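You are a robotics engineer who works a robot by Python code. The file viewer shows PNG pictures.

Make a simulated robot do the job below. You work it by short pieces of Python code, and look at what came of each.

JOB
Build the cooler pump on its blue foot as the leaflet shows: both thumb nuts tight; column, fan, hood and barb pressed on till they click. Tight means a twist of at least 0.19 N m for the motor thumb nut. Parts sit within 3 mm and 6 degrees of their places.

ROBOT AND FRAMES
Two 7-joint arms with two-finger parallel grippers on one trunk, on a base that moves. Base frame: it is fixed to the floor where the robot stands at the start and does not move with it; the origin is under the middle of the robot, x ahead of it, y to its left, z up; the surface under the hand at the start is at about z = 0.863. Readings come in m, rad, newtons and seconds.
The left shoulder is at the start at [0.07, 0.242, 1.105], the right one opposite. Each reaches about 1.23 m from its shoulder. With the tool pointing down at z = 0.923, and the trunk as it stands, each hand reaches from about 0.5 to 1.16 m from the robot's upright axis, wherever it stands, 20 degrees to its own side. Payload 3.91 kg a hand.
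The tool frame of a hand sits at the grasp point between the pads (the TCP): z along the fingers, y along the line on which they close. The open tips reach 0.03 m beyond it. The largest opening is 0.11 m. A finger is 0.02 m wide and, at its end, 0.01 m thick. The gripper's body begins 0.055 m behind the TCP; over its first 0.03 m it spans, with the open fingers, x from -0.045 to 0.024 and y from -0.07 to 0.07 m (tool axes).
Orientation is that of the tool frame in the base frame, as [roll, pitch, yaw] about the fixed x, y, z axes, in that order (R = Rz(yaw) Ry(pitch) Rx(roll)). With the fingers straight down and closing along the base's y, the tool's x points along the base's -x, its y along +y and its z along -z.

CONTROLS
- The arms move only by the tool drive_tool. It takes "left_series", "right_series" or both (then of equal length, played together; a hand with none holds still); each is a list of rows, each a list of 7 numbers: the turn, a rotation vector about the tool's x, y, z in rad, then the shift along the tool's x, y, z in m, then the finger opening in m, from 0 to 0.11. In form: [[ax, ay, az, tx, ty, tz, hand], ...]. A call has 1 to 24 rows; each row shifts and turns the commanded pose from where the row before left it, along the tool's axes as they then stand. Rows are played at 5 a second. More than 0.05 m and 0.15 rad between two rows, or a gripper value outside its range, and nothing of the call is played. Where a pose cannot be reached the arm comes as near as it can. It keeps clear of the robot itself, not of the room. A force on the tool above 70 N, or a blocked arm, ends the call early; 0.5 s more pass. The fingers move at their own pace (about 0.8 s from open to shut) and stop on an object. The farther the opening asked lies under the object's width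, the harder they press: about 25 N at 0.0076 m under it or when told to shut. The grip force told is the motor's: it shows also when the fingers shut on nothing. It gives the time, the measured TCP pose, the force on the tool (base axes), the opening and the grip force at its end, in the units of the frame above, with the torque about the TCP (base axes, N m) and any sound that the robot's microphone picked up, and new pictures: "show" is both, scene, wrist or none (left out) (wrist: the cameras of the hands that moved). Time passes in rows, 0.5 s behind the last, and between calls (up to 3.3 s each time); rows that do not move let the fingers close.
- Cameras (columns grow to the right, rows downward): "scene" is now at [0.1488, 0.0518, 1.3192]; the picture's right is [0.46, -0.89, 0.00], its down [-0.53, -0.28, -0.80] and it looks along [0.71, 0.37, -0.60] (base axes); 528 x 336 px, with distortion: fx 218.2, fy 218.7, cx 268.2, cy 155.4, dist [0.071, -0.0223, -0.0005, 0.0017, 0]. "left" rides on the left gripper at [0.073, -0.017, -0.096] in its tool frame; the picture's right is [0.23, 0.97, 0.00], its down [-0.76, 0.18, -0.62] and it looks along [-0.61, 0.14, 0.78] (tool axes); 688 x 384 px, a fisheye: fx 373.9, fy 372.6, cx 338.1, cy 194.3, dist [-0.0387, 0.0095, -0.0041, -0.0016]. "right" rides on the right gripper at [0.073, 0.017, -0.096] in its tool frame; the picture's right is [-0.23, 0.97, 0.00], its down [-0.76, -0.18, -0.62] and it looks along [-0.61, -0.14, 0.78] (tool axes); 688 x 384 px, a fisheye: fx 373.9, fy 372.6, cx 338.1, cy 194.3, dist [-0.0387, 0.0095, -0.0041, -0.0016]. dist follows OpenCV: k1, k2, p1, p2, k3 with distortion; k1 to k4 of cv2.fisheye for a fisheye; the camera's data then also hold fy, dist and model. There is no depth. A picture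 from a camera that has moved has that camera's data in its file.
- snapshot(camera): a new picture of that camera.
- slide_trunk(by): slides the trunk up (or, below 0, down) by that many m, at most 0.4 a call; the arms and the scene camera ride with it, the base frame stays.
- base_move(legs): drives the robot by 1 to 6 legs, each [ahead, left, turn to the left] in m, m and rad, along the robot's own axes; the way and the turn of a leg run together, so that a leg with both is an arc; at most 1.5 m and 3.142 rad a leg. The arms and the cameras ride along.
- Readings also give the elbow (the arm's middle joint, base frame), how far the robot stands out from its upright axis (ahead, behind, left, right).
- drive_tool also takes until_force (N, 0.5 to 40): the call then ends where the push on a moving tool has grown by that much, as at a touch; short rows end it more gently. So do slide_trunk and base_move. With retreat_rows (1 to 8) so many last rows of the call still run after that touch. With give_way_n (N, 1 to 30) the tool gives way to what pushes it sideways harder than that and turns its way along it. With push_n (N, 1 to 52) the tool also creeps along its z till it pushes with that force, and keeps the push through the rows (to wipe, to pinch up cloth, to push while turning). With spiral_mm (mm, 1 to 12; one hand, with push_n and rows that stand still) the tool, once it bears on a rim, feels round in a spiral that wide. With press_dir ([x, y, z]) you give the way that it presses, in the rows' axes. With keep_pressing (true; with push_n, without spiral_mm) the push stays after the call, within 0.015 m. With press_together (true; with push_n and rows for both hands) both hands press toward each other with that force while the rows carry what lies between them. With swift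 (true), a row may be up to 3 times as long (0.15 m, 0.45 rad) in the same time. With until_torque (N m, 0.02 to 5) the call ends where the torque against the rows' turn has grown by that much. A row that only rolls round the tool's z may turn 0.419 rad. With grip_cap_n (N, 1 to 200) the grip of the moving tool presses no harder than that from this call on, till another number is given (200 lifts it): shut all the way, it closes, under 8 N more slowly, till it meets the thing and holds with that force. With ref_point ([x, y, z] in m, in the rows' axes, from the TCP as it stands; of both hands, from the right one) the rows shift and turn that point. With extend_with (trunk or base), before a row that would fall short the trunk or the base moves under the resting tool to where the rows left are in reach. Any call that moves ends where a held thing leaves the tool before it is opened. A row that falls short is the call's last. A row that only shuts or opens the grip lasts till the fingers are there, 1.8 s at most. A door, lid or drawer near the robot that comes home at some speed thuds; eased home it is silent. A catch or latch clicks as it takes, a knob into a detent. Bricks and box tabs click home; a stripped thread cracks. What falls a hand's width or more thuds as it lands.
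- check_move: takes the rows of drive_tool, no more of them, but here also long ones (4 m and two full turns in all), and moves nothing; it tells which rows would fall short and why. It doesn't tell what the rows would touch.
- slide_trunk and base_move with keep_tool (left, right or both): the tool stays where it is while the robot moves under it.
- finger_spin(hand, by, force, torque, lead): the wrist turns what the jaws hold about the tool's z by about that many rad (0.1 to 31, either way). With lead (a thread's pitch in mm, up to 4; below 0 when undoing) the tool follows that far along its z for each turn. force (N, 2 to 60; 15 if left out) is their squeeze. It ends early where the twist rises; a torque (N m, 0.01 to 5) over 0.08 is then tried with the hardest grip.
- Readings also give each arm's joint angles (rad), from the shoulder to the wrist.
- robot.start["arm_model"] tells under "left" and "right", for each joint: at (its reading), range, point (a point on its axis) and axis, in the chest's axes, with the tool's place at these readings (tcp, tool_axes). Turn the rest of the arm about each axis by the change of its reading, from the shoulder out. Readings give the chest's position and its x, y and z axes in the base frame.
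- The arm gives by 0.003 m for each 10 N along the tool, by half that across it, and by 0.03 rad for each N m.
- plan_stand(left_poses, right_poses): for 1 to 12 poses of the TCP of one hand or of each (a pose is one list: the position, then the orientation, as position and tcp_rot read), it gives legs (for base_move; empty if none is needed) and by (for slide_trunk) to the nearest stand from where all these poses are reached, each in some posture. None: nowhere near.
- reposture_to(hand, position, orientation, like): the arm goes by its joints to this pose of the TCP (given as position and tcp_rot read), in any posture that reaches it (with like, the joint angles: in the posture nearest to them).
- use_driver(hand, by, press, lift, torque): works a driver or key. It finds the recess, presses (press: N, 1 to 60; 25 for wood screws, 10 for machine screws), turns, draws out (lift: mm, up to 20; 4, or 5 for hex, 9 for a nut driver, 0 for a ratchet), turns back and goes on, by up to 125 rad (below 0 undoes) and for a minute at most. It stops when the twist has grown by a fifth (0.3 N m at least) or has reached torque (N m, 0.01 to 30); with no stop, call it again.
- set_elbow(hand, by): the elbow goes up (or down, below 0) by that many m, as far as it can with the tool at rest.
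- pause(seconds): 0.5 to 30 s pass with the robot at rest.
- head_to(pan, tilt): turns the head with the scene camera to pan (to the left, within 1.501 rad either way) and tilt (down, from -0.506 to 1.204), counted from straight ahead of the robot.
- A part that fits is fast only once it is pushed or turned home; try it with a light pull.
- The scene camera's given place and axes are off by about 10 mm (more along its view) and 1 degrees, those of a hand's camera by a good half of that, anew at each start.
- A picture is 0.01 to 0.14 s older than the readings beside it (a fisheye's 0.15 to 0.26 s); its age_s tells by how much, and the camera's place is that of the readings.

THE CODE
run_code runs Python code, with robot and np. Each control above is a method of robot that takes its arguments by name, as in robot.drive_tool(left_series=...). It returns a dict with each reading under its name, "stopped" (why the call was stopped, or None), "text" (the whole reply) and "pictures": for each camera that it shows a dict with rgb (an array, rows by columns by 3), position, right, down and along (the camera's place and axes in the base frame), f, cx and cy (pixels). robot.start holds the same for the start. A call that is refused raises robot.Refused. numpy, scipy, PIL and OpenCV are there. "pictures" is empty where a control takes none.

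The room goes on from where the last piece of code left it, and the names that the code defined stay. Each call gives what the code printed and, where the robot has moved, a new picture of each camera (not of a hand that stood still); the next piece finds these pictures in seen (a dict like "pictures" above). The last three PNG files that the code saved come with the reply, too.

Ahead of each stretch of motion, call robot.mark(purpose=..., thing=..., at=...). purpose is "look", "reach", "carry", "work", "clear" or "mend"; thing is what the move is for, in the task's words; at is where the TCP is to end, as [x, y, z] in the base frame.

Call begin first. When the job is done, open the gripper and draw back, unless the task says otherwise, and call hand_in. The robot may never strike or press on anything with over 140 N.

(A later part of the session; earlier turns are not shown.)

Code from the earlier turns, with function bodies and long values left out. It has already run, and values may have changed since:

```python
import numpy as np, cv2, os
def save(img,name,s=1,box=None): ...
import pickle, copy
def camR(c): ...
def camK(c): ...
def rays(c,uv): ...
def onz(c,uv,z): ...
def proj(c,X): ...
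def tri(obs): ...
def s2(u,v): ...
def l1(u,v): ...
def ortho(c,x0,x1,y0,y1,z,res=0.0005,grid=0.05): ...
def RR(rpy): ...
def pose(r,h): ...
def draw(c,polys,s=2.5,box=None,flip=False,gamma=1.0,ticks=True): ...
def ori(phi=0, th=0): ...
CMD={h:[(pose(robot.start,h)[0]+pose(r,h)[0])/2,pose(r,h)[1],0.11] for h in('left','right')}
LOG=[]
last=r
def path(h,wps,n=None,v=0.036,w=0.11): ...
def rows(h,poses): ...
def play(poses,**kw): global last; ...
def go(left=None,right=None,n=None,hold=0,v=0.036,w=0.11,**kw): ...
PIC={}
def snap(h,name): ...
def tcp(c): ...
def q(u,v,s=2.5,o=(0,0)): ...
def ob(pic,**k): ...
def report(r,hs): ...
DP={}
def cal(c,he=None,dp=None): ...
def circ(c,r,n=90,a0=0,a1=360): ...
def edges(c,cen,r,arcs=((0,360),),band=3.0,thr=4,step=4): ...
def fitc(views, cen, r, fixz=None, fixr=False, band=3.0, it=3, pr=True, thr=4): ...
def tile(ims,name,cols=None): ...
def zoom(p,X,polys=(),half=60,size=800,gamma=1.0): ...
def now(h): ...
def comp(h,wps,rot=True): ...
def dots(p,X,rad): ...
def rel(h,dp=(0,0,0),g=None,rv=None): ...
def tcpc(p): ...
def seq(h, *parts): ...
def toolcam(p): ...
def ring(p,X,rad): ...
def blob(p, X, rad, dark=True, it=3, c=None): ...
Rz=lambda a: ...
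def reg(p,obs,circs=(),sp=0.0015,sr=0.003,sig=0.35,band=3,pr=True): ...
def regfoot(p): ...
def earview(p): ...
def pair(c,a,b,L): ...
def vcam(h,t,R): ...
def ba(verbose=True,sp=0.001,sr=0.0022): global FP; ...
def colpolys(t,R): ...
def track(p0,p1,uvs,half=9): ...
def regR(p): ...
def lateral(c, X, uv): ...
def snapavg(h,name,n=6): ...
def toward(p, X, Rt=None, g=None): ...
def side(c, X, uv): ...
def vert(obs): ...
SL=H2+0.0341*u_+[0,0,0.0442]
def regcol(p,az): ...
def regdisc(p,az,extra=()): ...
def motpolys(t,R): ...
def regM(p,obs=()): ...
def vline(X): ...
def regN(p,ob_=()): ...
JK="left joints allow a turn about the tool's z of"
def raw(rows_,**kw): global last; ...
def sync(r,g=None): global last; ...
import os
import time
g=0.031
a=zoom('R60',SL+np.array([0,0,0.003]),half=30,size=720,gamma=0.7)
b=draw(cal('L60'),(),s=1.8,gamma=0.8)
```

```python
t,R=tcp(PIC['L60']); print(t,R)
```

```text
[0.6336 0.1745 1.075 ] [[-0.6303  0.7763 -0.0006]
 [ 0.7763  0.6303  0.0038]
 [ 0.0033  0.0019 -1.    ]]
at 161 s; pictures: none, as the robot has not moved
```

```python
def nutfit(p,hb=(0,0,0.022),R0=0.0122,show=None):
    # nut top circle in the tool frame (depth from its known radius)
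    t,R=tcpc(p); c=cal(p)
    yaw=np.degrees(np.arctan2(-R[1,0],-R[0,0])); far=yaw+13
    X=t+R@np.array(hb)
    x=fitc([(p,((far-95,far+95),))],X,R0,band=5,pr=False)
    o=c['position']; X=o+(x[:3]-o)*R0/x[3]
    x=fitc([(p,((far-95,far+95),))],X,R0,band=2,pr=False); X=o+(x[:3]-o)*R0/x[3]
    print(p,'nut in tool',np.round(R.T@(X-t)*1e3,2),'world',X)
    return X
X59=nutfit('L59',(0.0017,0,0.0245)); X60=nutfit('L60')
tile([zoom('L59',X59,[circ(X59,0.0122),[X59]],half=50,size=700),zoom('L60',X60,[circ(X60,0.0122),[X60]],half=50,size=700),
      zoom('R60',SL+np.array([0,0,0.003]),[circ([SL[0],SL[1],1.053],0.0122),circ([SL[0],SL[1],1.0435],0.0122),circ([SL[0],SL[1],1.035],0.0025),circ([SL[0],SL[1],1.053],0.0025)],half=30,size=700,gamma=0.7)],'a.png')
```

```text
L59 nut in tool [ 0.69  0.26 26.06] world [0.632  0.176  1.0516]
L60 nut in tool [ 0.91 -0.93 21.02] world [0.6323 0.1747 1.054 ]
at 161 s; pictures: none, as the robot has not moved
```

View /workdir/runs/start0/a.png

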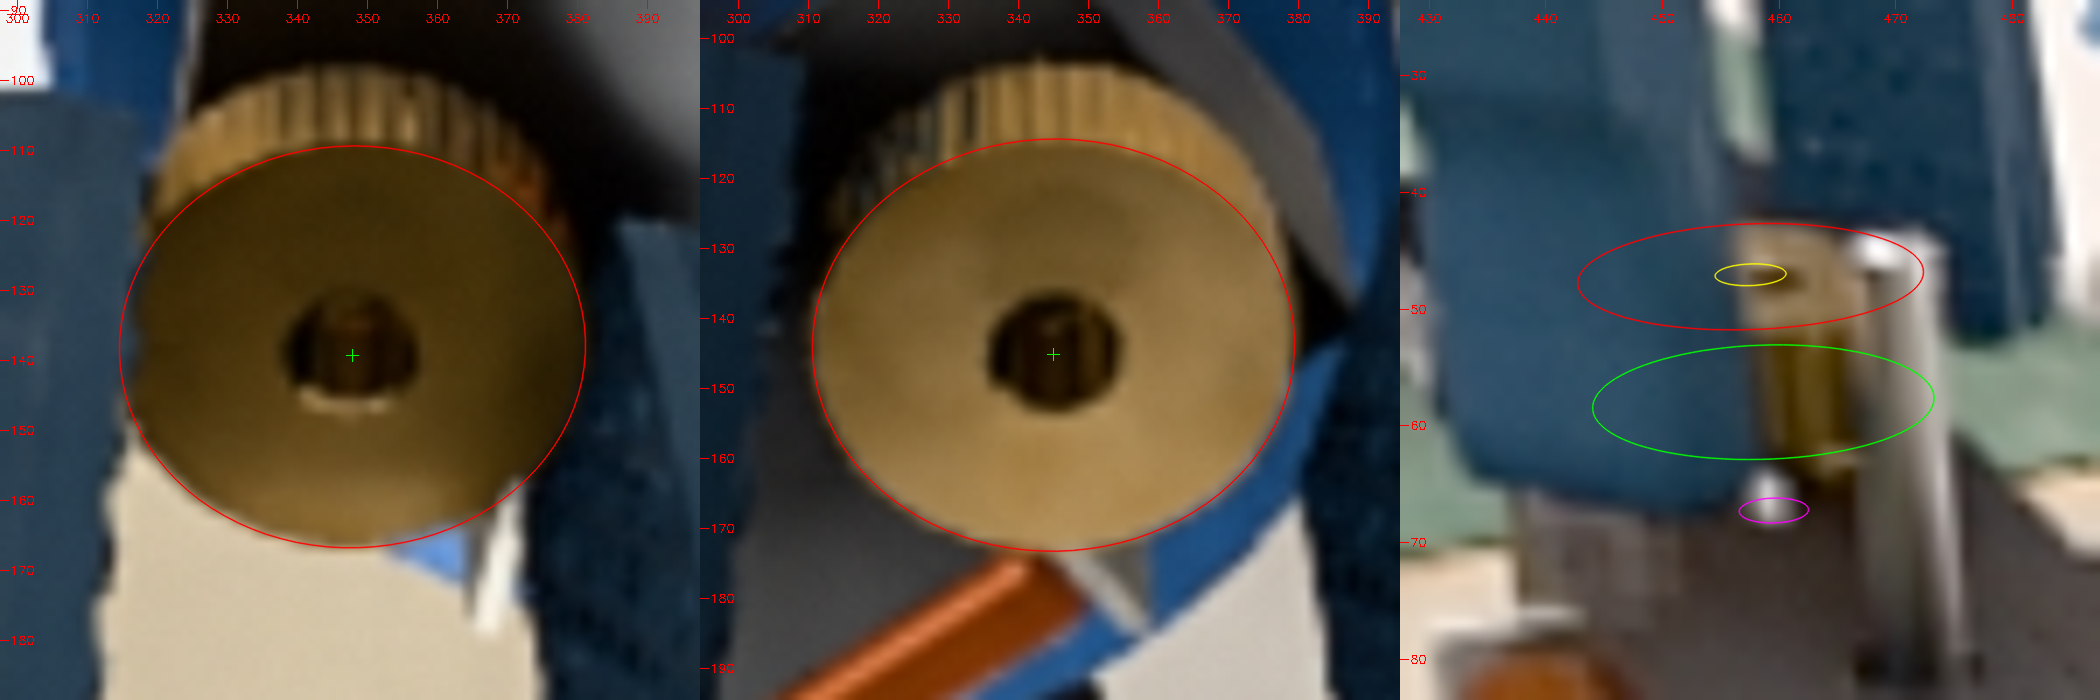

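```python
r=robot.finger_spin(hand='left',by=12.6,force=15,torque=0.27,lead=0.8)
print(r['text']); sync(r,r['left_width'])
snap('left','L61'); snap('right','R61'); regR('R61')
X61=nutfit('L61')
tile([zoom('L61',X61,[circ(X61,0.0122),[X61]],half=70,size=700),
      zoom('R61',SL+np.array([0,0,0.003]),[circ([SL[0],SL[1],1.053],0.0122)],half=30,size=700,gamma=0.7)],'a.png')
```

```text
time_s: 192.5
left_position: [0.6337, 0.1752, 1.075]
left_tcp_rot: [3.141, -0.008, 2.209]
left_ft_force: [-0.5, 1.1, 0.3]
left_mean force: [0.47, 0.59, -0.45]
left_torque: [0.01, 0.01, 0.01]
left_width: 0.0375
left_grip_force: 0.0
left_joint angles: [-0.576, 2.525, 0.689, 2.101, 2.201, -1.117, 0.04]
left_elbow: [0.3414, 0.5342, 1.4699]
right_position: [0.5178, -0.005, 1.0778]
right_tcp_rot: [0.395, -1.564, -2.054]
right_ft_force: [-0.2, -0.6, -0.6]
right_mean force: [-0.25, 0.05, 0.04]
right_torque: [-0.02, 0.0, 0.03]
right_width: 0.0262
right_grip_force: 0.1
right_joint angles: [1.571, 1.014, -1.63, 2.445, -2.498, -0.066, 0.871]
right_elbow: [0.387, -0.6798, 1.1017]
trunk travel left (down, up): [-0.55, 0.39]
robot x, y, heading: [-0.0011, -0.002, 0.004]
stands out: [0.7, 0.27, 0.631, 0.763]
chest position: [0.0091, -0.0002, 1.1055]
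chest axes: [[1.0, 0.0, -0.0077], [0.0, 1.0, 0.0007], [0.0077, -0.0007, 1.0]]
head pan, tilt: [0.422, 0.552]
fingers rolled: 12.601
strokes: 6
left p [0.6337 0.1752 1.075 ] dp(mm) [0. 0. 0.] dR(mrad) [0. 0. 0.] F [-0.5, 1.1, 0.3] T [0.01, 0.01, 0.01] w 0.0375 g 0.0 elb [0.3414, 0.5342, 1.4699]
   stopped: None {'left_mean force': [0.47, 0.59, -0.45], 'right_mean force': [-0.25, 0.05, 0.04], 'fingers rolled': 12.601, 'strokes': 6}
   yaw -53.4 z axis [-0.0043  0.0068 -1.    ] None t 192.5
regR R61 6 [ 0.  -1.  -0.1  0.  -0.4 -0.7] 0.31
L61 nut in tool [ 1.1  -0.38 22.59] world [0.633  0.1751 1.053 ]
at 193 s; pictures: scene, left, a.png
```

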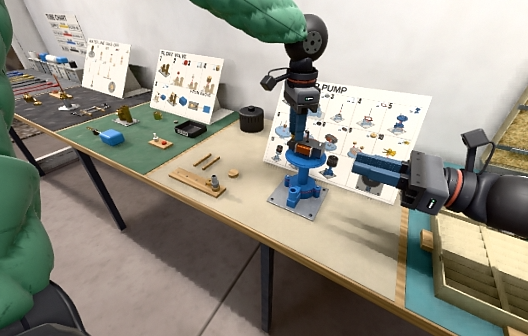

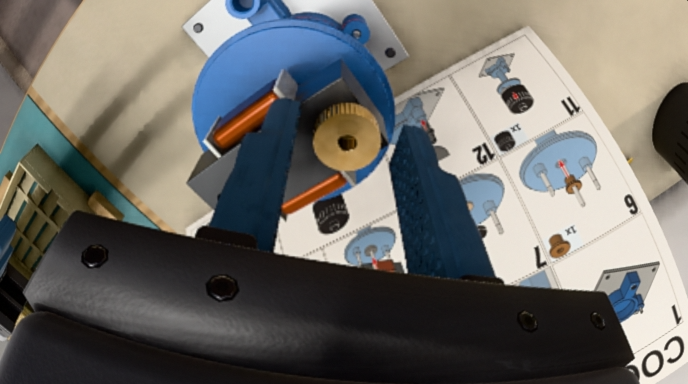

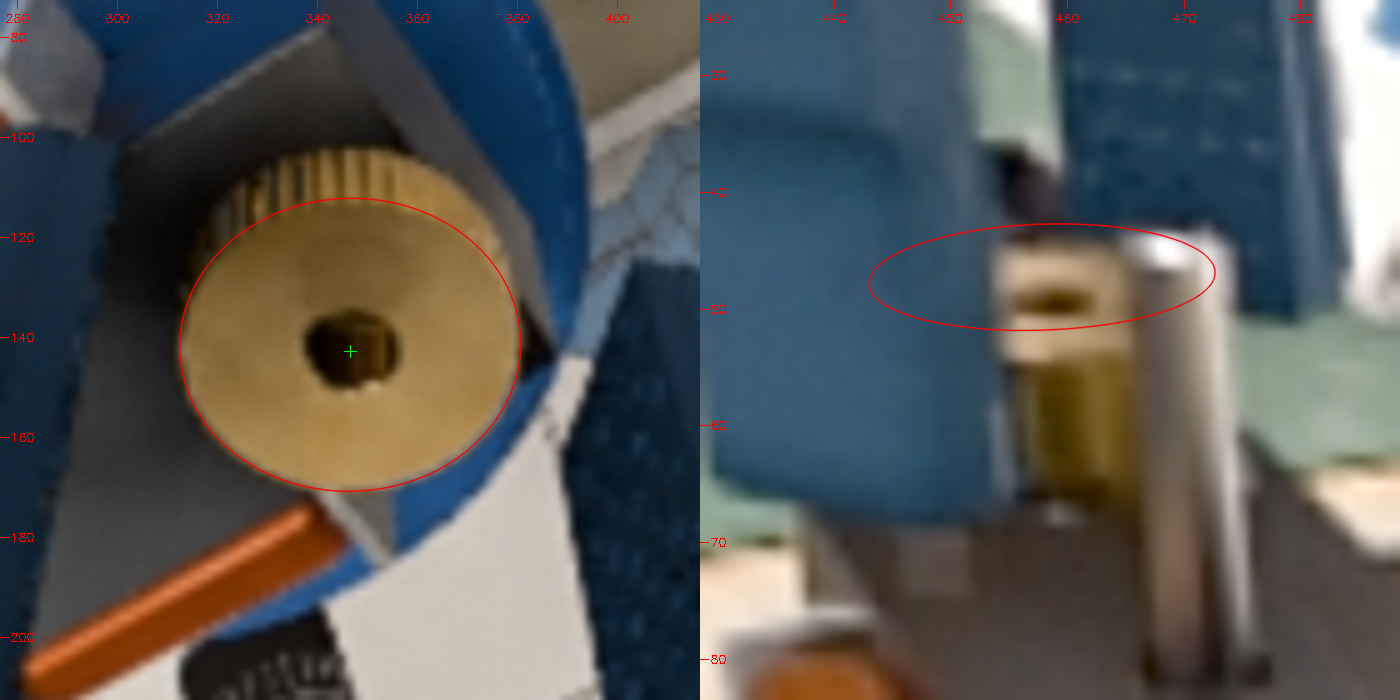

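View /workdir/runs/start0/a.png

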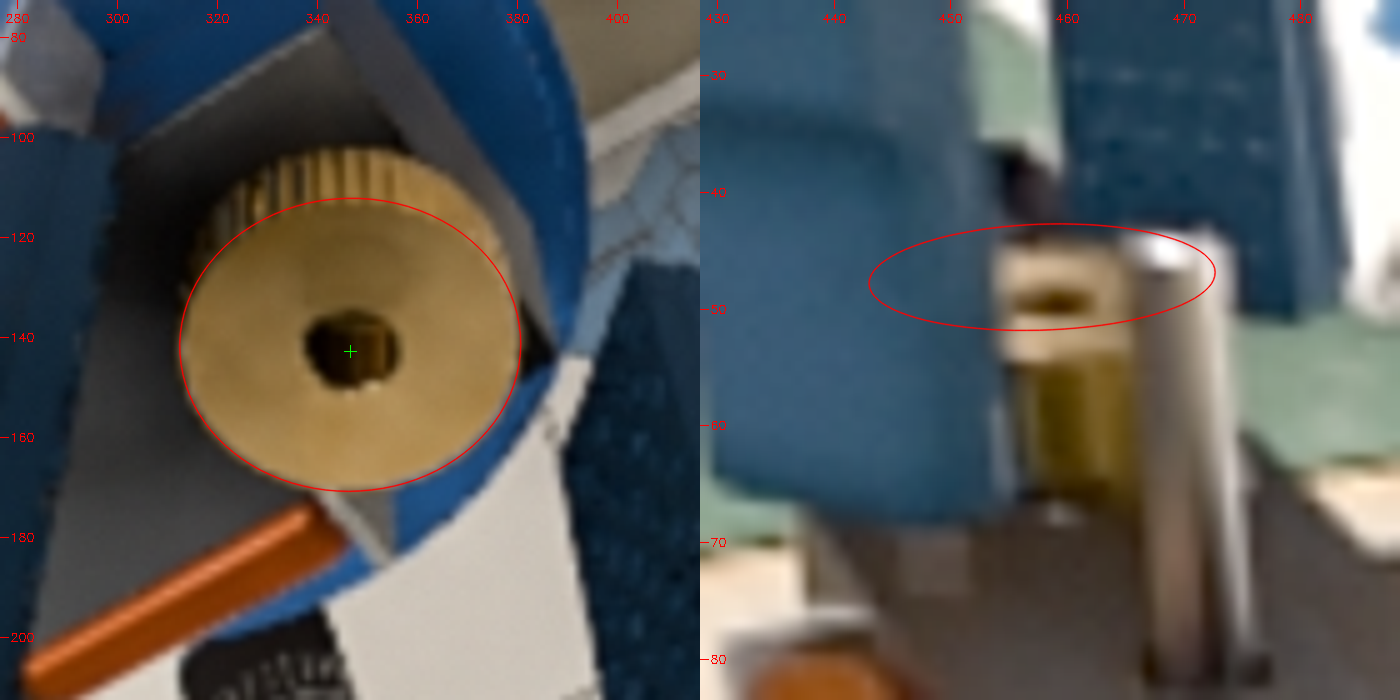

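```python
def yaw_of(R): return np.degrees(np.arctan2(-R[1,0],-R[0,0]))
def raw2(rows_,**kw):
    global last
    r=robot.drive_tool(left_series=rows_,**kw); last=r
    CMD['left'][0],CMD['left'][1]=pose(r,'left'); CMD['left'][2]=rows_[-1][6]
    LOG.append((copy.deepcopy(CMD),{k:v for k,v in r.items() if k!='pictures'}))
    print('t',r['time_s'],'p',r['left_position'],'yaw',round(yaw_of(CMD['left'][1]),1),'F',r['left_ft_force'],'T',r['left_torque'],'w',r['left_width'],r['left_grip_force'],r.get(JK),r['stopped'],r.get('heard'))
    return r
GO,GC=0.031,0.020
def fwd(a,tq=0.12):
    n=int(np.ceil(a/0.415)); return raw2([[0,0,0,0,0,0,GC]]+[[0,0,a/n,0,0,0,GC]]*n,until_torque=tq)
def back(a,dz=0.0):
    n=int(np.ceil(a/0.415)); return raw2([[0,0,0,0,0,0,GO]]+[[0,0,-a/n,0,0,0,GO]]*n)
r=fwd(1.96)
for k in range(2):
    if r['stopped']: break
    r=back(4.55)
    if r['stopped']: break
    snap('left','L62_%d'%k); snap('right','R62_%d'%k); nutfit('L62_%d'%k,(0,0,0.024))
    r=fwd(4.55)
snap('right','R62'); regR('R62'); regR('R62_1')
tile([draw(cal('L62_1'),(),s=1.8),zoom('R62_1',SL+np.array([0,0,0.003]),[circ([SL[0],SL[1],1.053],0.0122)],half=30,size=700,gamma=0.7)],'a.png')
```

```text
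t 194.4 p [0.6346, 0.1763, 1.0746] yaw -165.9 F [1.1, -0.4, 1.0] T [-0.04, -0.1, 0.04] w 0.0237 12.3 [1.222, -4.887] None None
t 198.0 p [0.6337, 0.1769, 1.0755] yaw 95.0 F [0.6, -0.2, 0.1] T [-0.01, 0.0, -0.01] w 0.0306 0.1 [5.76, -0.349] None None
L62_0 nut in tool [-0.56 -0.75 23.87] world [0.6327 0.1766 1.0513]
t 201.1 p [0.6333, 0.1764, 1.0759] yaw -166.1 F [1.7, -4.8, 1.1] T [-0.16, -0.05, 0.02] w 0.0241 11.0 [1.222, -4.887] None None
t 205.1 p [0.6339, 0.1772, 1.0747] yaw 95.0 F [0.9, -0.5, 0.5] T [0.01, -0.02, -0.04] w 0.0309 0.1 [5.76, -0.349] None None
L62_1 nut in tool [ 1.17 -0.68 25.77] world [0.6335 0.1742 1.0499]
t 208.4 p [0.634, 0.1768, 1.075] yaw -138.9 F [0.2, -3.7, -0.5] T [-0.12, -0.03, -0.04] w 0.0238 11.9 [1.745, -4.363] stopped in row 12 (left hand): the torque grew by the amount asked; the commanded pose is now the measured one None
regR R62 6 [-0.2 -1.3 -0.2  0.1 -0.  -1.4] 0.38
regR R62_1 6 [-0.  -1.5  0.1  0.7  0.1 -0.3] 0.24
at 208 s; pictures: scene, left
```

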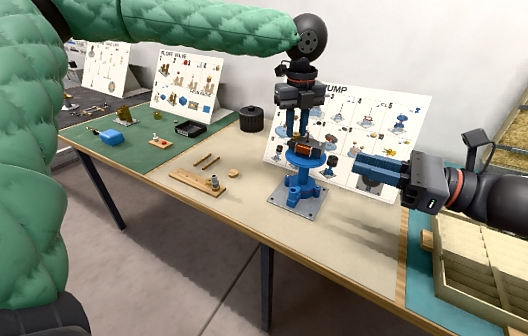

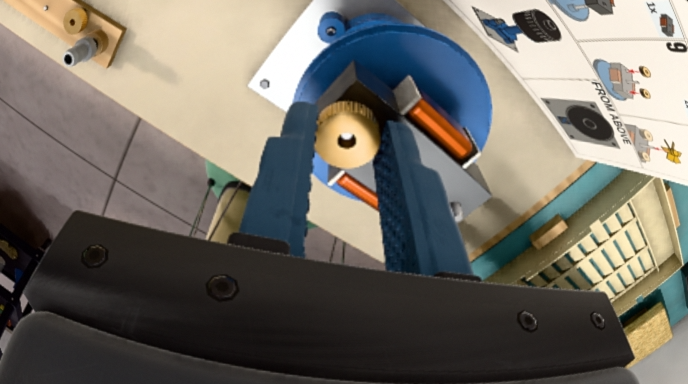

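```python
snapavg('right','R63',8); regR('R63')
pl=[circ([SL[0],SL[1],1.035],0.0122,a0=200,a1=320)]
tile([zoom(p,SL+np.array([0,0,0.003]),pl,half=26,size=600,gamma=0.7) for p in('R60','R62_0','R62_1','R63')],'a.png')
```

```text
regR R63 6 [-0.2 -1.3 -0.2  0.1 -0.  -1.4] 0.38
at 208 s; pictures: none, as the robot has not moved
```

View /workdir/runs/start0/a.png

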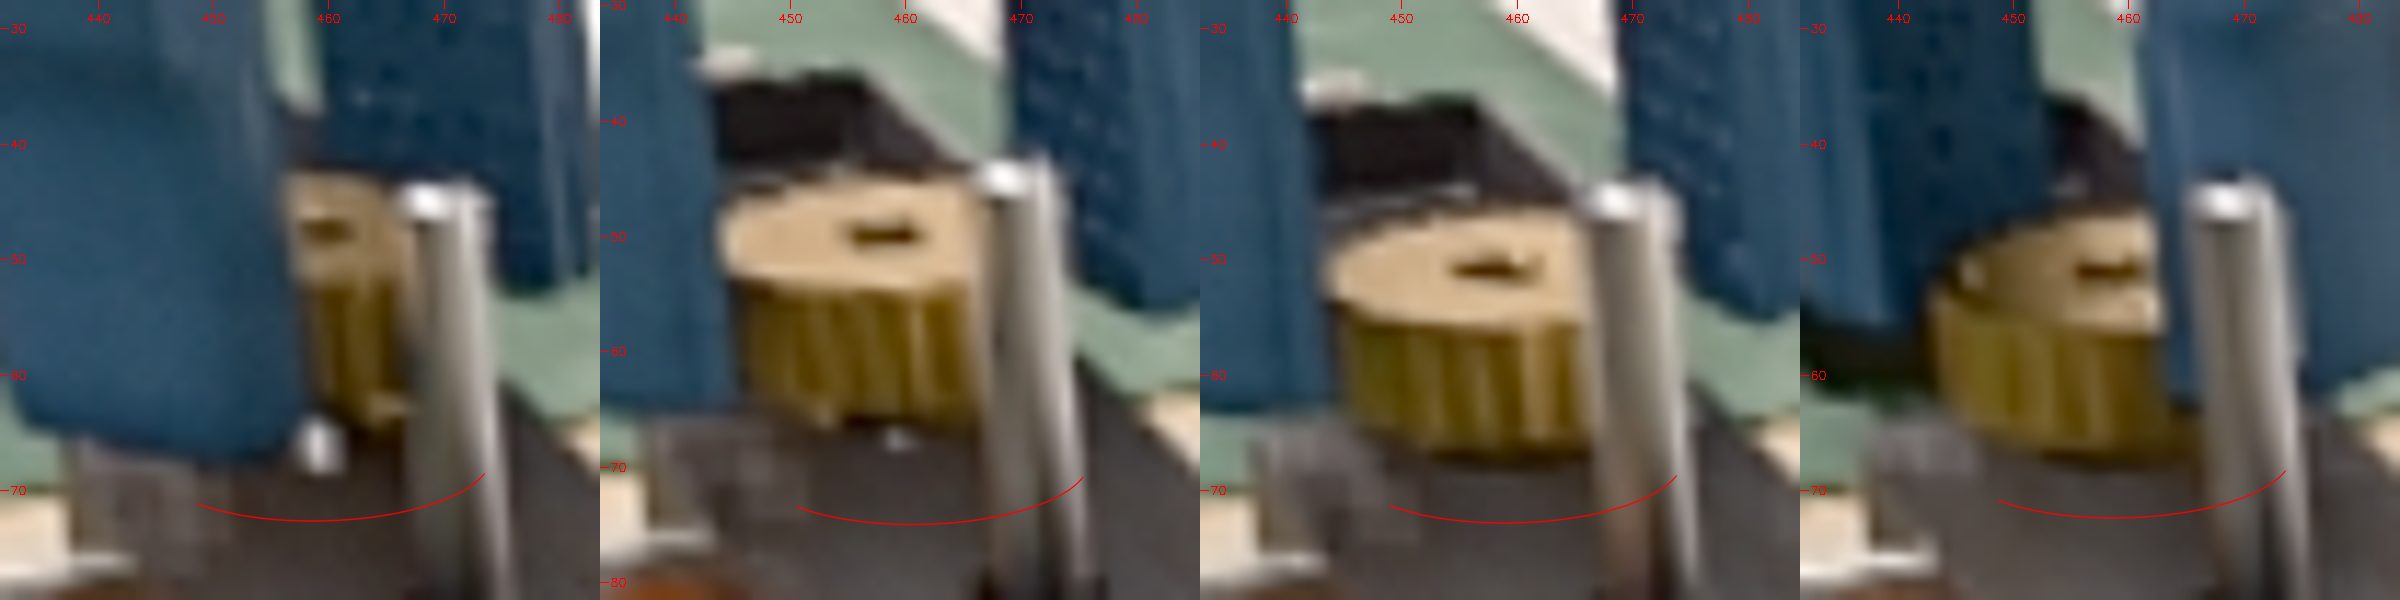

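```python
r=raw2([[0,0,0,0,0,0,0.012]]+[[0,0,0.025,0,0,0,0.012]]*23,until_torque=0.25)
print(r['text'][:600])
```

```text
t 215.0 p [0.6353, 0.1763, 1.0759] yaw -171.2 F [0.0, -5.2, 0.4] T [-0.14, 0.02, 0.19] w 0.0236 24.1 [1.222, -5.061] None None
time_s: 215.0
left_position: [0.6353, 0.1763, 1.0759]
left_tcp_rot: [-3.138, 0.004, 0.153]
left_ft_force: [0.0, -5.2, 0.4]
left_torque: [-0.14, 0.02, 0.19]
left_width: 0.0236
left_grip_force: 24.1
left_joint angles: [-0.876, 2.335, 1.086, 2.098, 1.993, -1.391, -1.852]
left_elbow: [0.3867, 0.6114, 1.3438]
right_position: [0.518, -0.0046, 1.0774]
right_tcp_rot: [0.38, -1.567, -2.04]
right_ft_force: [-0.3, 0.1, 0.3]
right_torque: [0.0, -0.02, -0.01]
right_width: 0.0262
right_grip_force: 0.1
right_joint angles: [1.571, 1.014, -1.63, 2.445, -2.498, -0.066, 0.871]
right_elbow: [0.387, -0.6798, 1.101
at 215 s; pictures: scene, right, left
```

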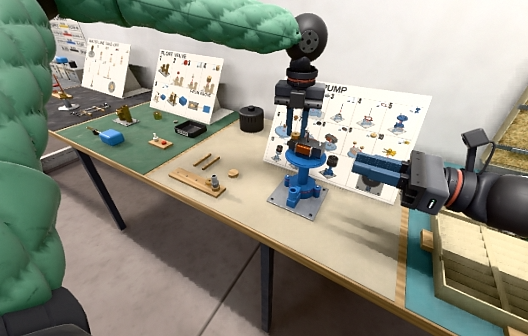

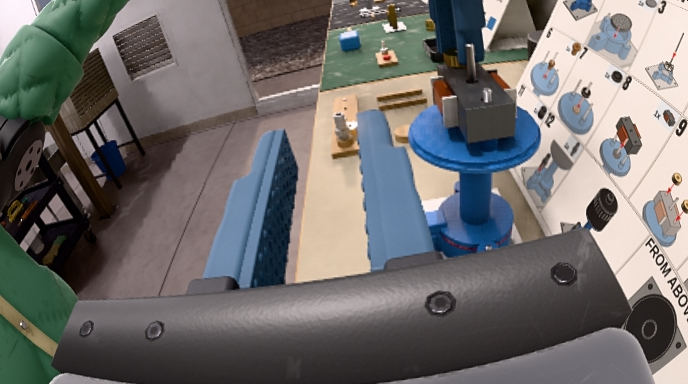

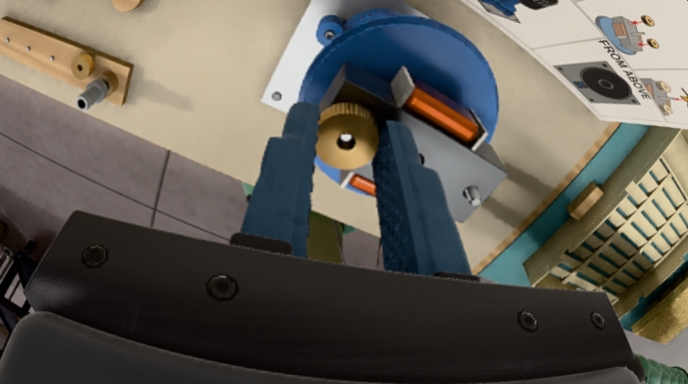

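```python
snap('left','L63')
r=raw2([[0,0,0.025,0,0,0,0.012]]*12+[[0,0,0,0,0,0,0.012]]*2,until_torque=0.12)
print(r['text'][:400])
snap('left','L64')
tile([draw(cal(p),(),s=8,box=(300,90,400,180),gamma=0.8) for p in('L63','L64')],'a.png')
```

```text
t 219.0 p [0.6348, 0.176, 1.0764] yaw 171.3 F [0.7, -8.8, -0.2] T [-0.19, -0.04, 0.03] w 0.0239 25.3 [0.873, -5.236] None None
time_s: 219.0
left_position: [0.6348, 0.176, 1.0764]
left_tcp_rot: [-3.135, 0.002, -0.151]
left_ft_force: [0.7, -8.8, -0.2]
left_mean force: [0.43, -5.42, 0.27]
left_torque: [-0.19, -0.04, 0.03]
left_width: 0.0239
left_grip_force: 25.3
left_joint angles: [-0.894, 2.328, 1.11, 2.101, 1.979, -1.407, -2.143]
left_elbow: [0.3887, 0.6132, 1.3393]
right_position: [0.5179, -0.005, 1.0774]
right_tcp_rot:
at 219 s; pictures: scene, left, a.png
```

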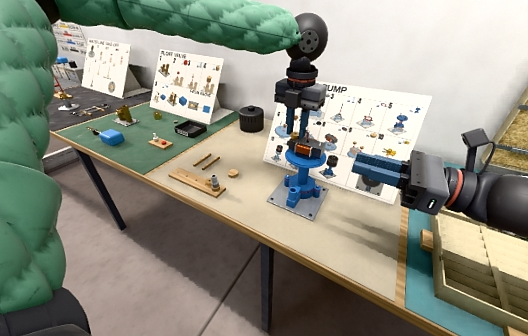

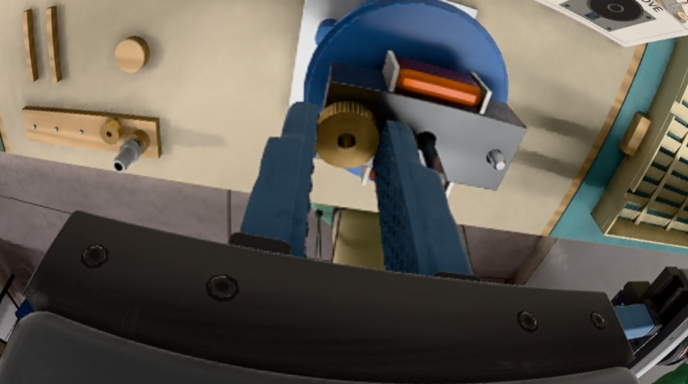

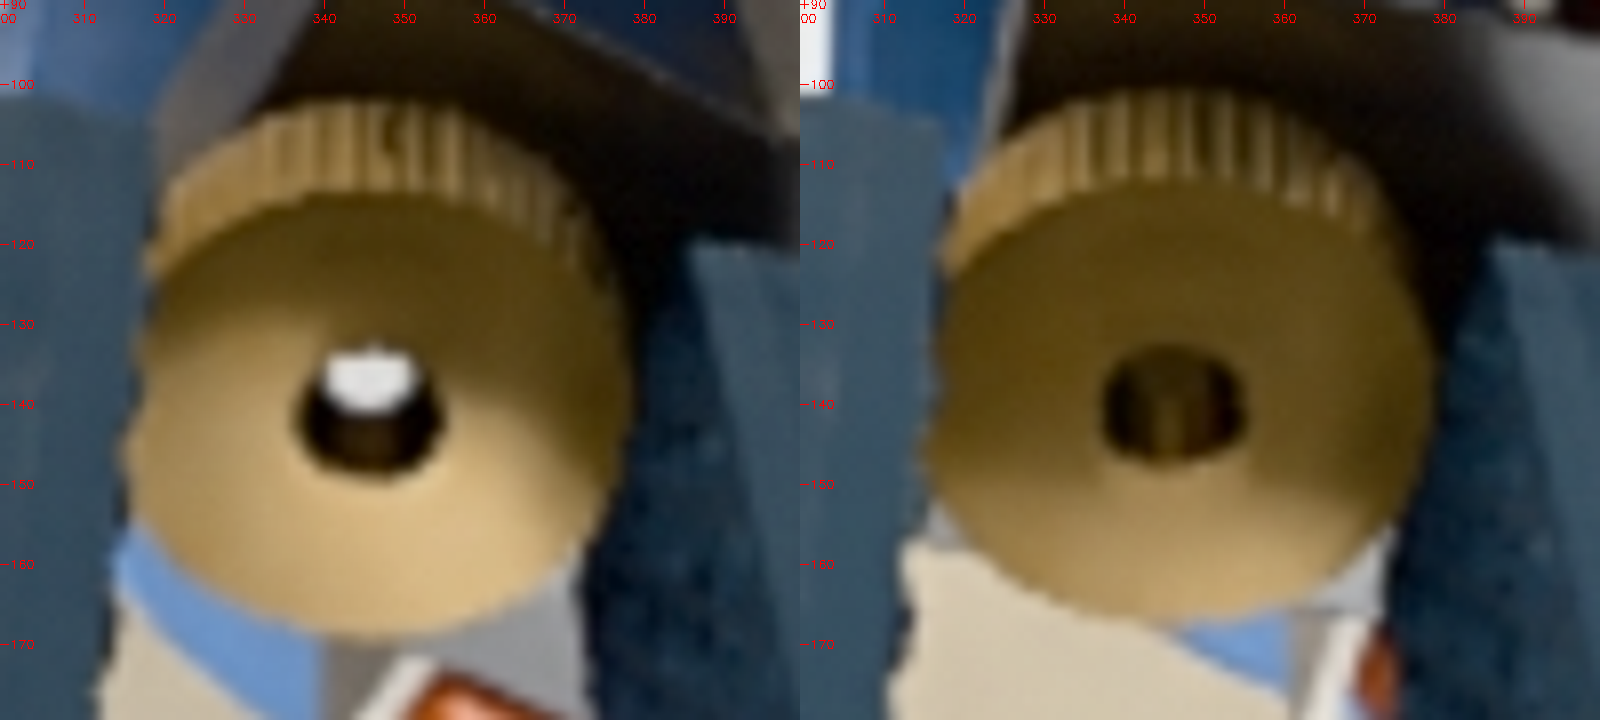

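View /workdir/runs/start0/a.png

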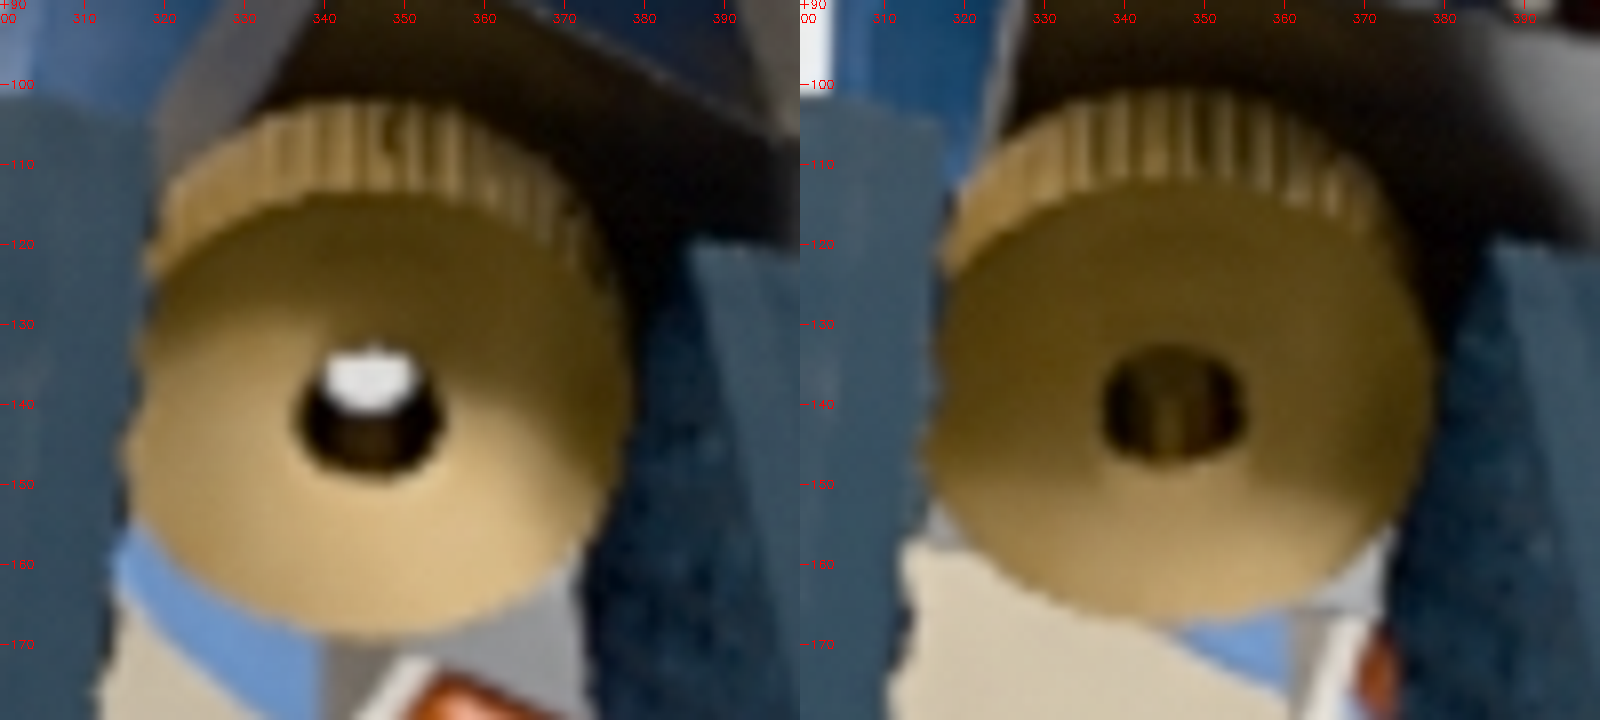

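```python
print([k for k in PIC if k[0]=='R'][-14:])
ims=[]
for p in ('R55','R56','R57'):
    if p in PIC: ims.append(zoom(p,SL+np.array([0,0,0.008]),pl,half=30,size=700,gamma=0.6))
tile(ims,'a.png')
print([(l[1]['time_s'],l[1]['left_torque'][2],l[1]['right_torque']) for l in LOG[-40:]])
```

```text
['R50', 'R51', 'R52', 'R54', 'R56', 'R57', 'R58', 'R59', 'R60', 'R61', 'R62_0', 'R62_1', 'R62', 'R63']
[(80.6, -0.02, [0.01, 0.0, 0.01]), (82.5, -0.01, [0.0, -0.02, 0.0]), (84.5, 0.04, [-0.02, -0.01, -0.02]), (85.3, -0.08, [0.0, -0.01, 0.02]), (86.4, -0.05, [-0.01, 0.0, -0.01]), (89.0, 0.03, [-0.01, 0.02, 0.0]), (93.0, -0.01, [-0.01, -0.02, 0.01]), (95.4, -0.02, [0.01, 0.0, -0.03]), (100.0, -0.01, [-0.03, -0.03, 0.01]), (100.8, 0.01, [0.04, 0.03, 0.02]), (101.9, 0.01, [-0.01, 0.0, -0.01]), (104.2, 0.04, [-0.01, 0.0, 0.0]), (107.3, -0.01, [0.0, 0.0, 0.0]), (109.0, -0.04, [0.01, 0.0, 0.0]), (110.2, 0.01, [-0.03, -0.04, 0.01]), (114.3, 0.04, [0.0, 0.01, 0.02]), (116.7, 0.0, [-0.01, -0.03, -0.01]), (121.4, -0.01, [0.03, -0.01, 0.01]), (125.9, -0.01, [-0.03, -0.01, -0.02]), (126.4, 0.01, [-0.01, -0.01, 0.02]), (130.1, -0.02, [0.0, 0.03, -0.02]), (132.1, 0.08, [0.0, -0.02, 0.0]), (136.6, 0.02, [0.02, -0.02, -0.02]), (137.5, -0.01, [0.0, 0.03, 0.03]), (141.7, 0.01, [-0.02, 0.03, 0.03]), (142.6, -0.02, [0.0, 0.0, 0.0]), (147.2, -0.04, [-0.02, -0.03, 0.02]), (149.0, -0.03, [0.03, -0.02, -0.01]), (153.6, -0.01, [0.03, -0.03, 0.05]), (155.6, 0.02, [-0.02, 0.04, -0.01]), (157.8, 0.02, [0.04, 0.02, 0.03]), (160.9, 0.04, [-0.02, 0.03, 0.0]), (192.5, 0.01, [-0.02, 0.0, 0.03]), (194.4, 0.04, [0.05, -0.01, 0.02]), (198.0, -0.01, [0.01, -0.03, -0.05]), (201.1, 0.02, [0.01, 0.0, 0.0]), (205.1, -0.04, [0.01, 0.0, 0.02]), (208.4, -0.04, [0.0, 0.01, -0.01]), (215.0, 0.19, [0.0, -0.02, -0.01]), (219.0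, 0.03, [-0.01, 0.0, 0.01])]
at 219 s; pictures: a.png
```

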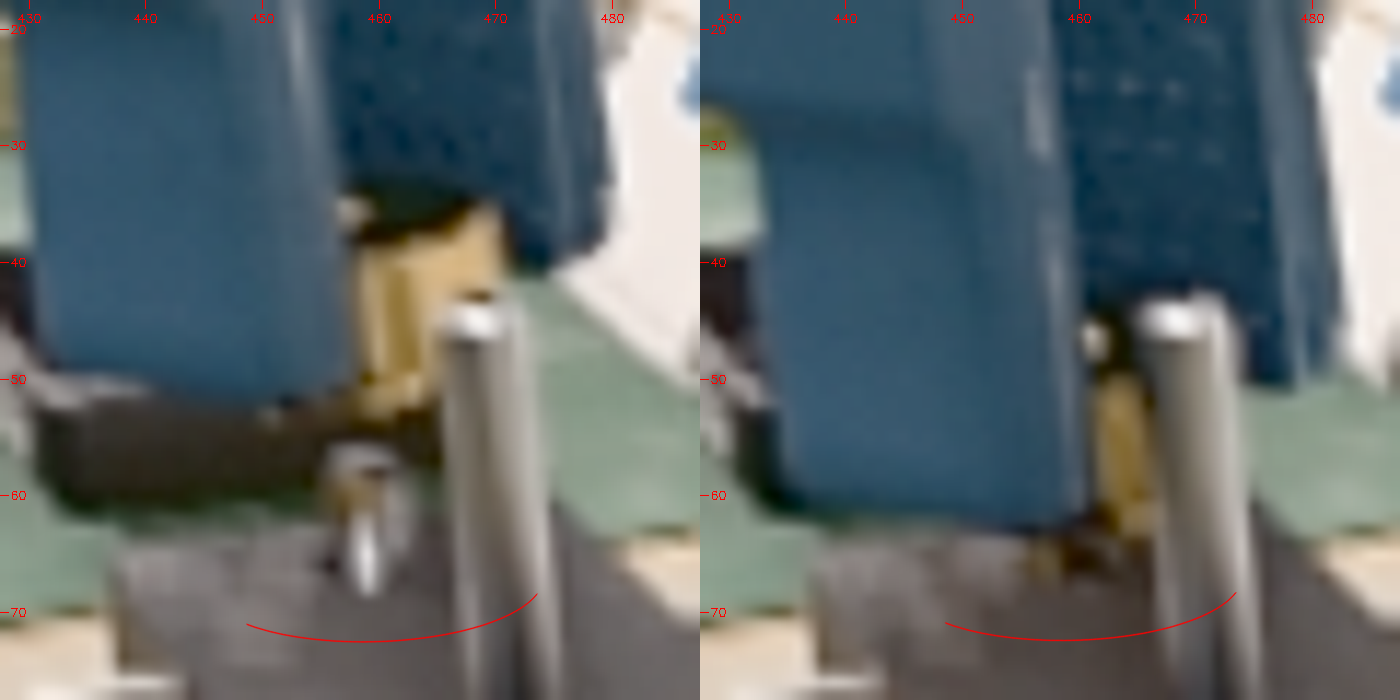

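View /workdir/runs/start0/a.png

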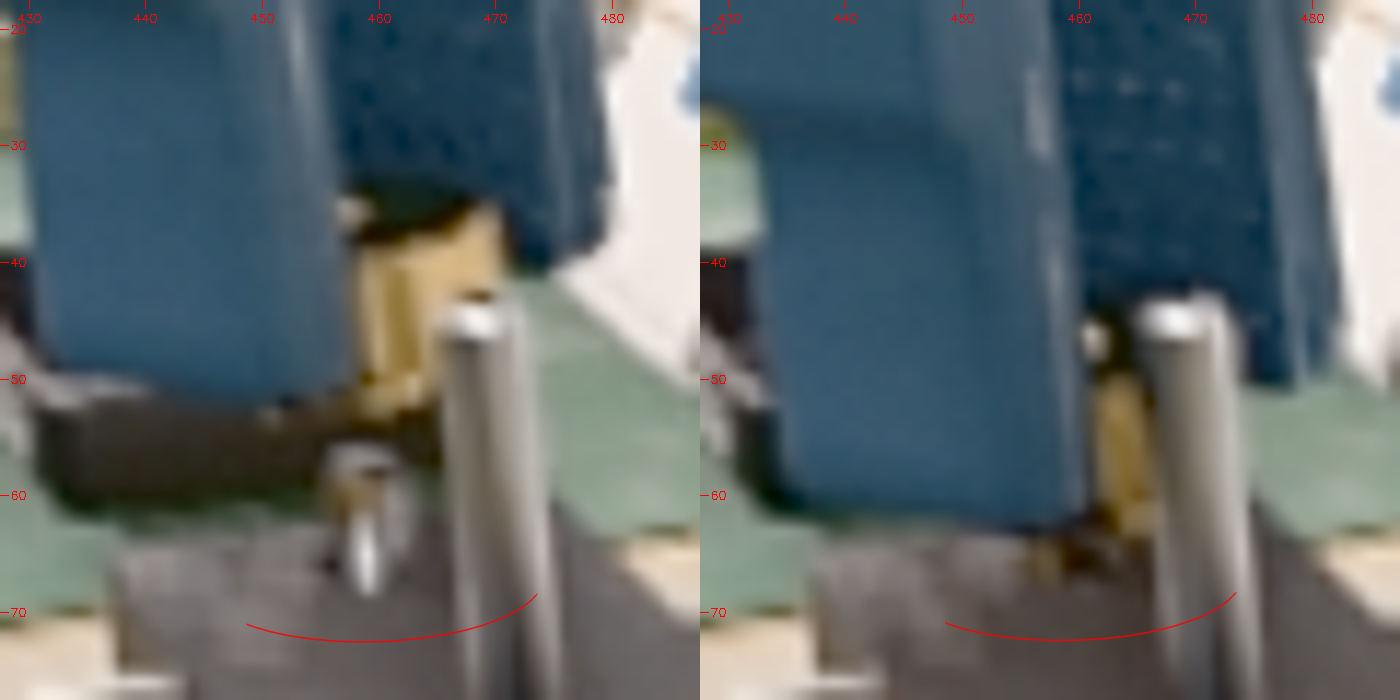

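```python
def nutz(p,S):
    # height of the dark hole in the nut's top, seen by the parked right camera
    c=cal(p); g=np.asarray(c['rgb']).astype(float).sum(2)
    from scipy.ndimage import map_coordinates
    zs=np.arange(1.044,1.056,0.0001); best=[]
    for z in zs:
        u,v=proj(c,np.array([S[0],S[1],z]))
        us=u+np.linspace(-1.5,1.5,5)
        f=lambda dv:map_coordinates(g,[np.full(5,v+dv),us],order=3).mean()
        best.append(f(0)-0.5*(f(-2.6)+f(2.6)))
    return zs[int(np.argmin(best))]
print([(p,round(nutz(p,SL),4)) for p in('R60','R61','R62_1','R63')])
GC=0.019
r=raw2([[0,0,0,0,0,0,GO]]+[[0,0,-0.401,0,0,0,GO]]*12+[[0,0,-0.138,0.0005,0,0.0033,GO]])
r=fwd(4.55,0.15)
if not r['stopped']:
    r=back(4.55); snap('left','L65'); snap('right','R65'); regR('R65'); print(nutz('R65',SL)); nutfit('L65',(0,0,0.024))
    r=fwd(4.55,0.15)
    tile([zoom('R65',SL+np.array([0,0,0.003]),pl,half=26,size=600,gamma=0.7)],'a.png')
```

```text
[('R60', np.float64(1.0524)), ('R61', np.float64(1.0508)), ('R62_1', np.float64(1.0497)), ('R63', np.float64(1.0491))]
t 223.5 p [0.6331, 0.1772, 1.0722] yaw 94.9 F [0.0, -0.4, -1.1] T [-0.01, -0.01, -0.01] w 0.0309 0.1 [5.76, -0.349] None None
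t 225.5 p [0.6336, 0.1769, 1.0724] yaw 32.9 F [1.1, -0.3, -0.5] T [-0.01, -0.04, 0.01] w 0.0237 14.6 [4.712, -1.396] stopped in row 5 (left hand): the torque grew by the amount asked; the commanded pose is now the measured one None
at 225 s; pictures: scene, left
```

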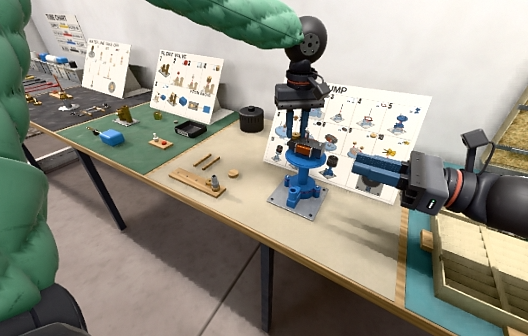

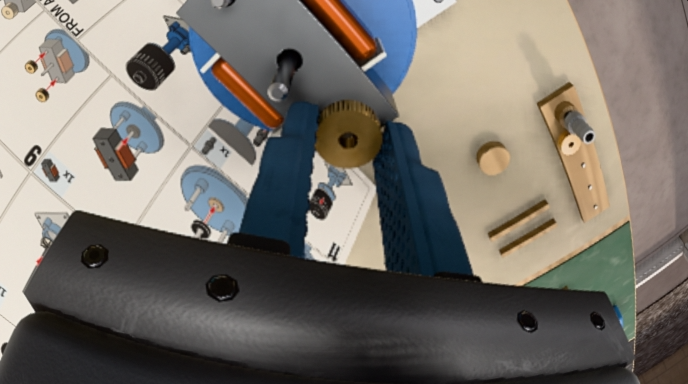

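```python
r=raw2([[0,0,0.375,0,0,0,GC]]*6,until_torque=0.25)
snap('right','R65'); regR('R65'); print(nutz('R65',SL))
if not r['stopped']:
    r=robot.finger_spin(hand='left',by=24,force=15,torque=0.27,lead=0.3)
    print(r['text'][:200],r['text'][-300:]); sync(r,r['left_width'])
snap('left','L66'); snap('right','R66'); regR('R66'); print(nutz('R66',SL))
tile([zoom(p,SL+np.array([0,0,0.003]),pl,half=26,size=600,gamma=0.7) for p in('R65','R66')],'a.png')
```

```text
t 227.9 p [0.6336, 0.1768, 1.0732] yaw -96.2 F [-1.8, -2.4, 0.6] T [-0.05, 0.09, 0.04] w 0.0241 14.2 [2.443, -3.665] None None
regR R65 6 [-0.  -1.5 -0.3  0.4 -0.1 -0.8] 0.49
1.0491999999999995
time_s: 244.0
left_position: [0.6349, 0.1756, 1.0732]
left_tcp_rot: [3.131, -0.012, 2.121]
left_ft_force: [0.2, 0.1, -0.6]
left_mean force: [0.47, 0.38, 0.24]
left_torque: [0.02, -0.02, -0.03]
left_wi 1, -0.002, 0.004]
stands out: [0.696, 0.27, 0.66, 0.763]
chest position: [0.0097, -0.0018, 1.105]
chest axes: [[1.0, 0.0, -0.0079], [0.0, 1.0, 0.0006], [0.0079, -0.0006, 1.0]]
head pan, tilt: [0.422, 0.552]
fingers rolled: 2.391
strokes: 4
stopped: the twist at the wrist rose to the torque asked for
left p [0.6349 0.1756 1.0732] dp(mm) [0. 0. 0.] dR(mrad) [0. 0. 0.] F [0.2, 0.1, -0.6] T [0.02, -0.02, -0.03] w 0.0384 g 0.1 elb [0.3562, 0.5634, 1.4332]
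   stopped: the twist at the wrist rose to the torque asked for {'left_mean force': [0.47, 0.38, 0.24], 'right_mean force': [0.3, 0.23, 0.03], 'fingers rolled': 2.391, 'strokes': 4}
   yaw -58.5 z axis [ 0.0028  0.0158 -0.9999] None t 244.0
regR R66 6 [ 0.1 -1.3 -0.2  0.3  0.2 -0.8] 0.29
1.0492999999999995
at 244 s; pictures: scene, left, a.png
```

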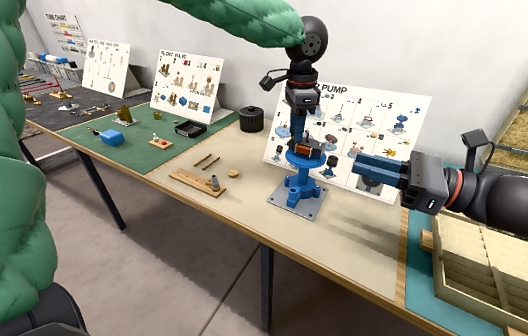

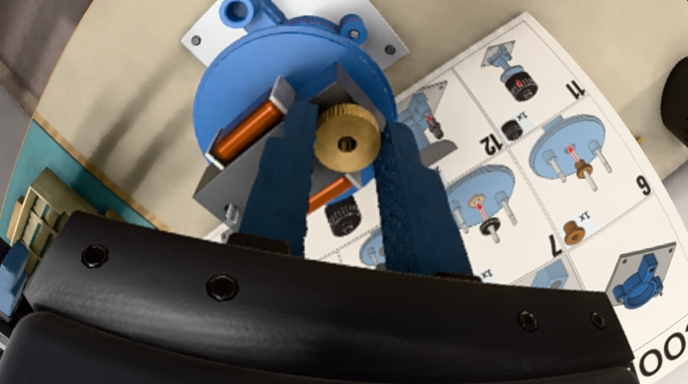

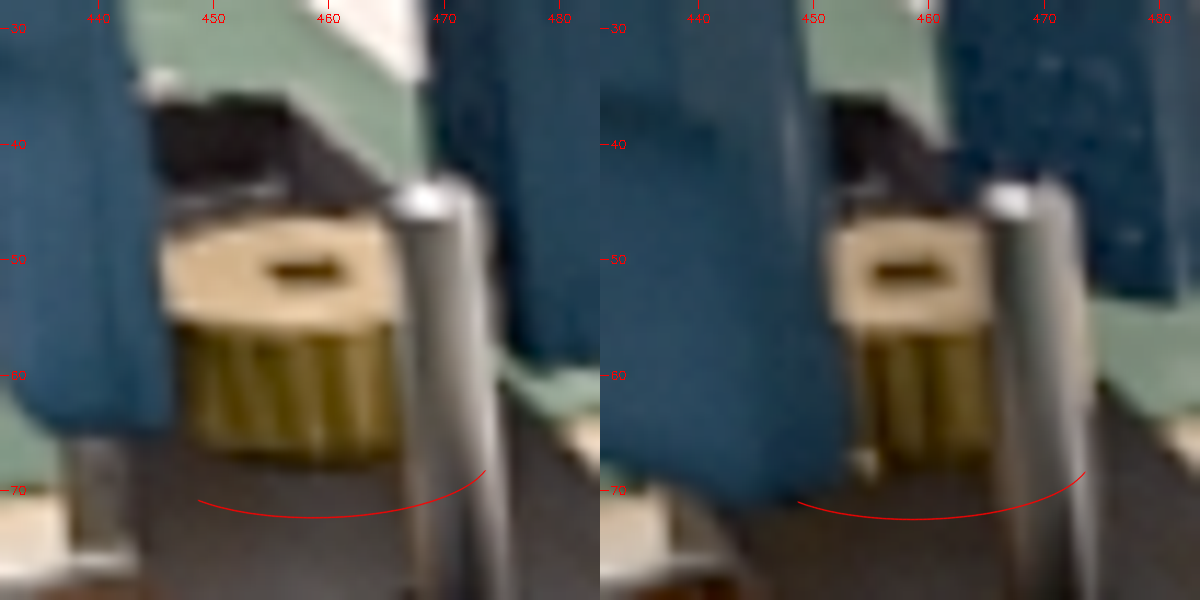

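```python
print([k for k in PIC if k[0]=='L'][-22:], [k for k in DP if k[0]=='L'][-12:])
save(draw(cal('R66'),(),s=10,box=(410,30,560,160),gamma=0.7),'a.png')
save(draw(cal('L66'),(),s=5,box=(170,0,420,240),gamma=0.7),'l.png')
```

```text
['L45', 'L46', 'L47', 'L48', 'L49', 'L50', 'L51', 'L52', 'L53', 'L54', 'L55', 'L56', 'L57', 'L58', 'L59', 'L60', 'L61', 'L62_0', 'L62_1', 'L63', 'L64', 'L66'] ['L40', 'L41', 'L42', 'L43', 'L44', 'L46', 'L48', 'L50', 'L51', 'L54', 'L56', 'L57']
at 244 s; pictures: a.png, l.png
```

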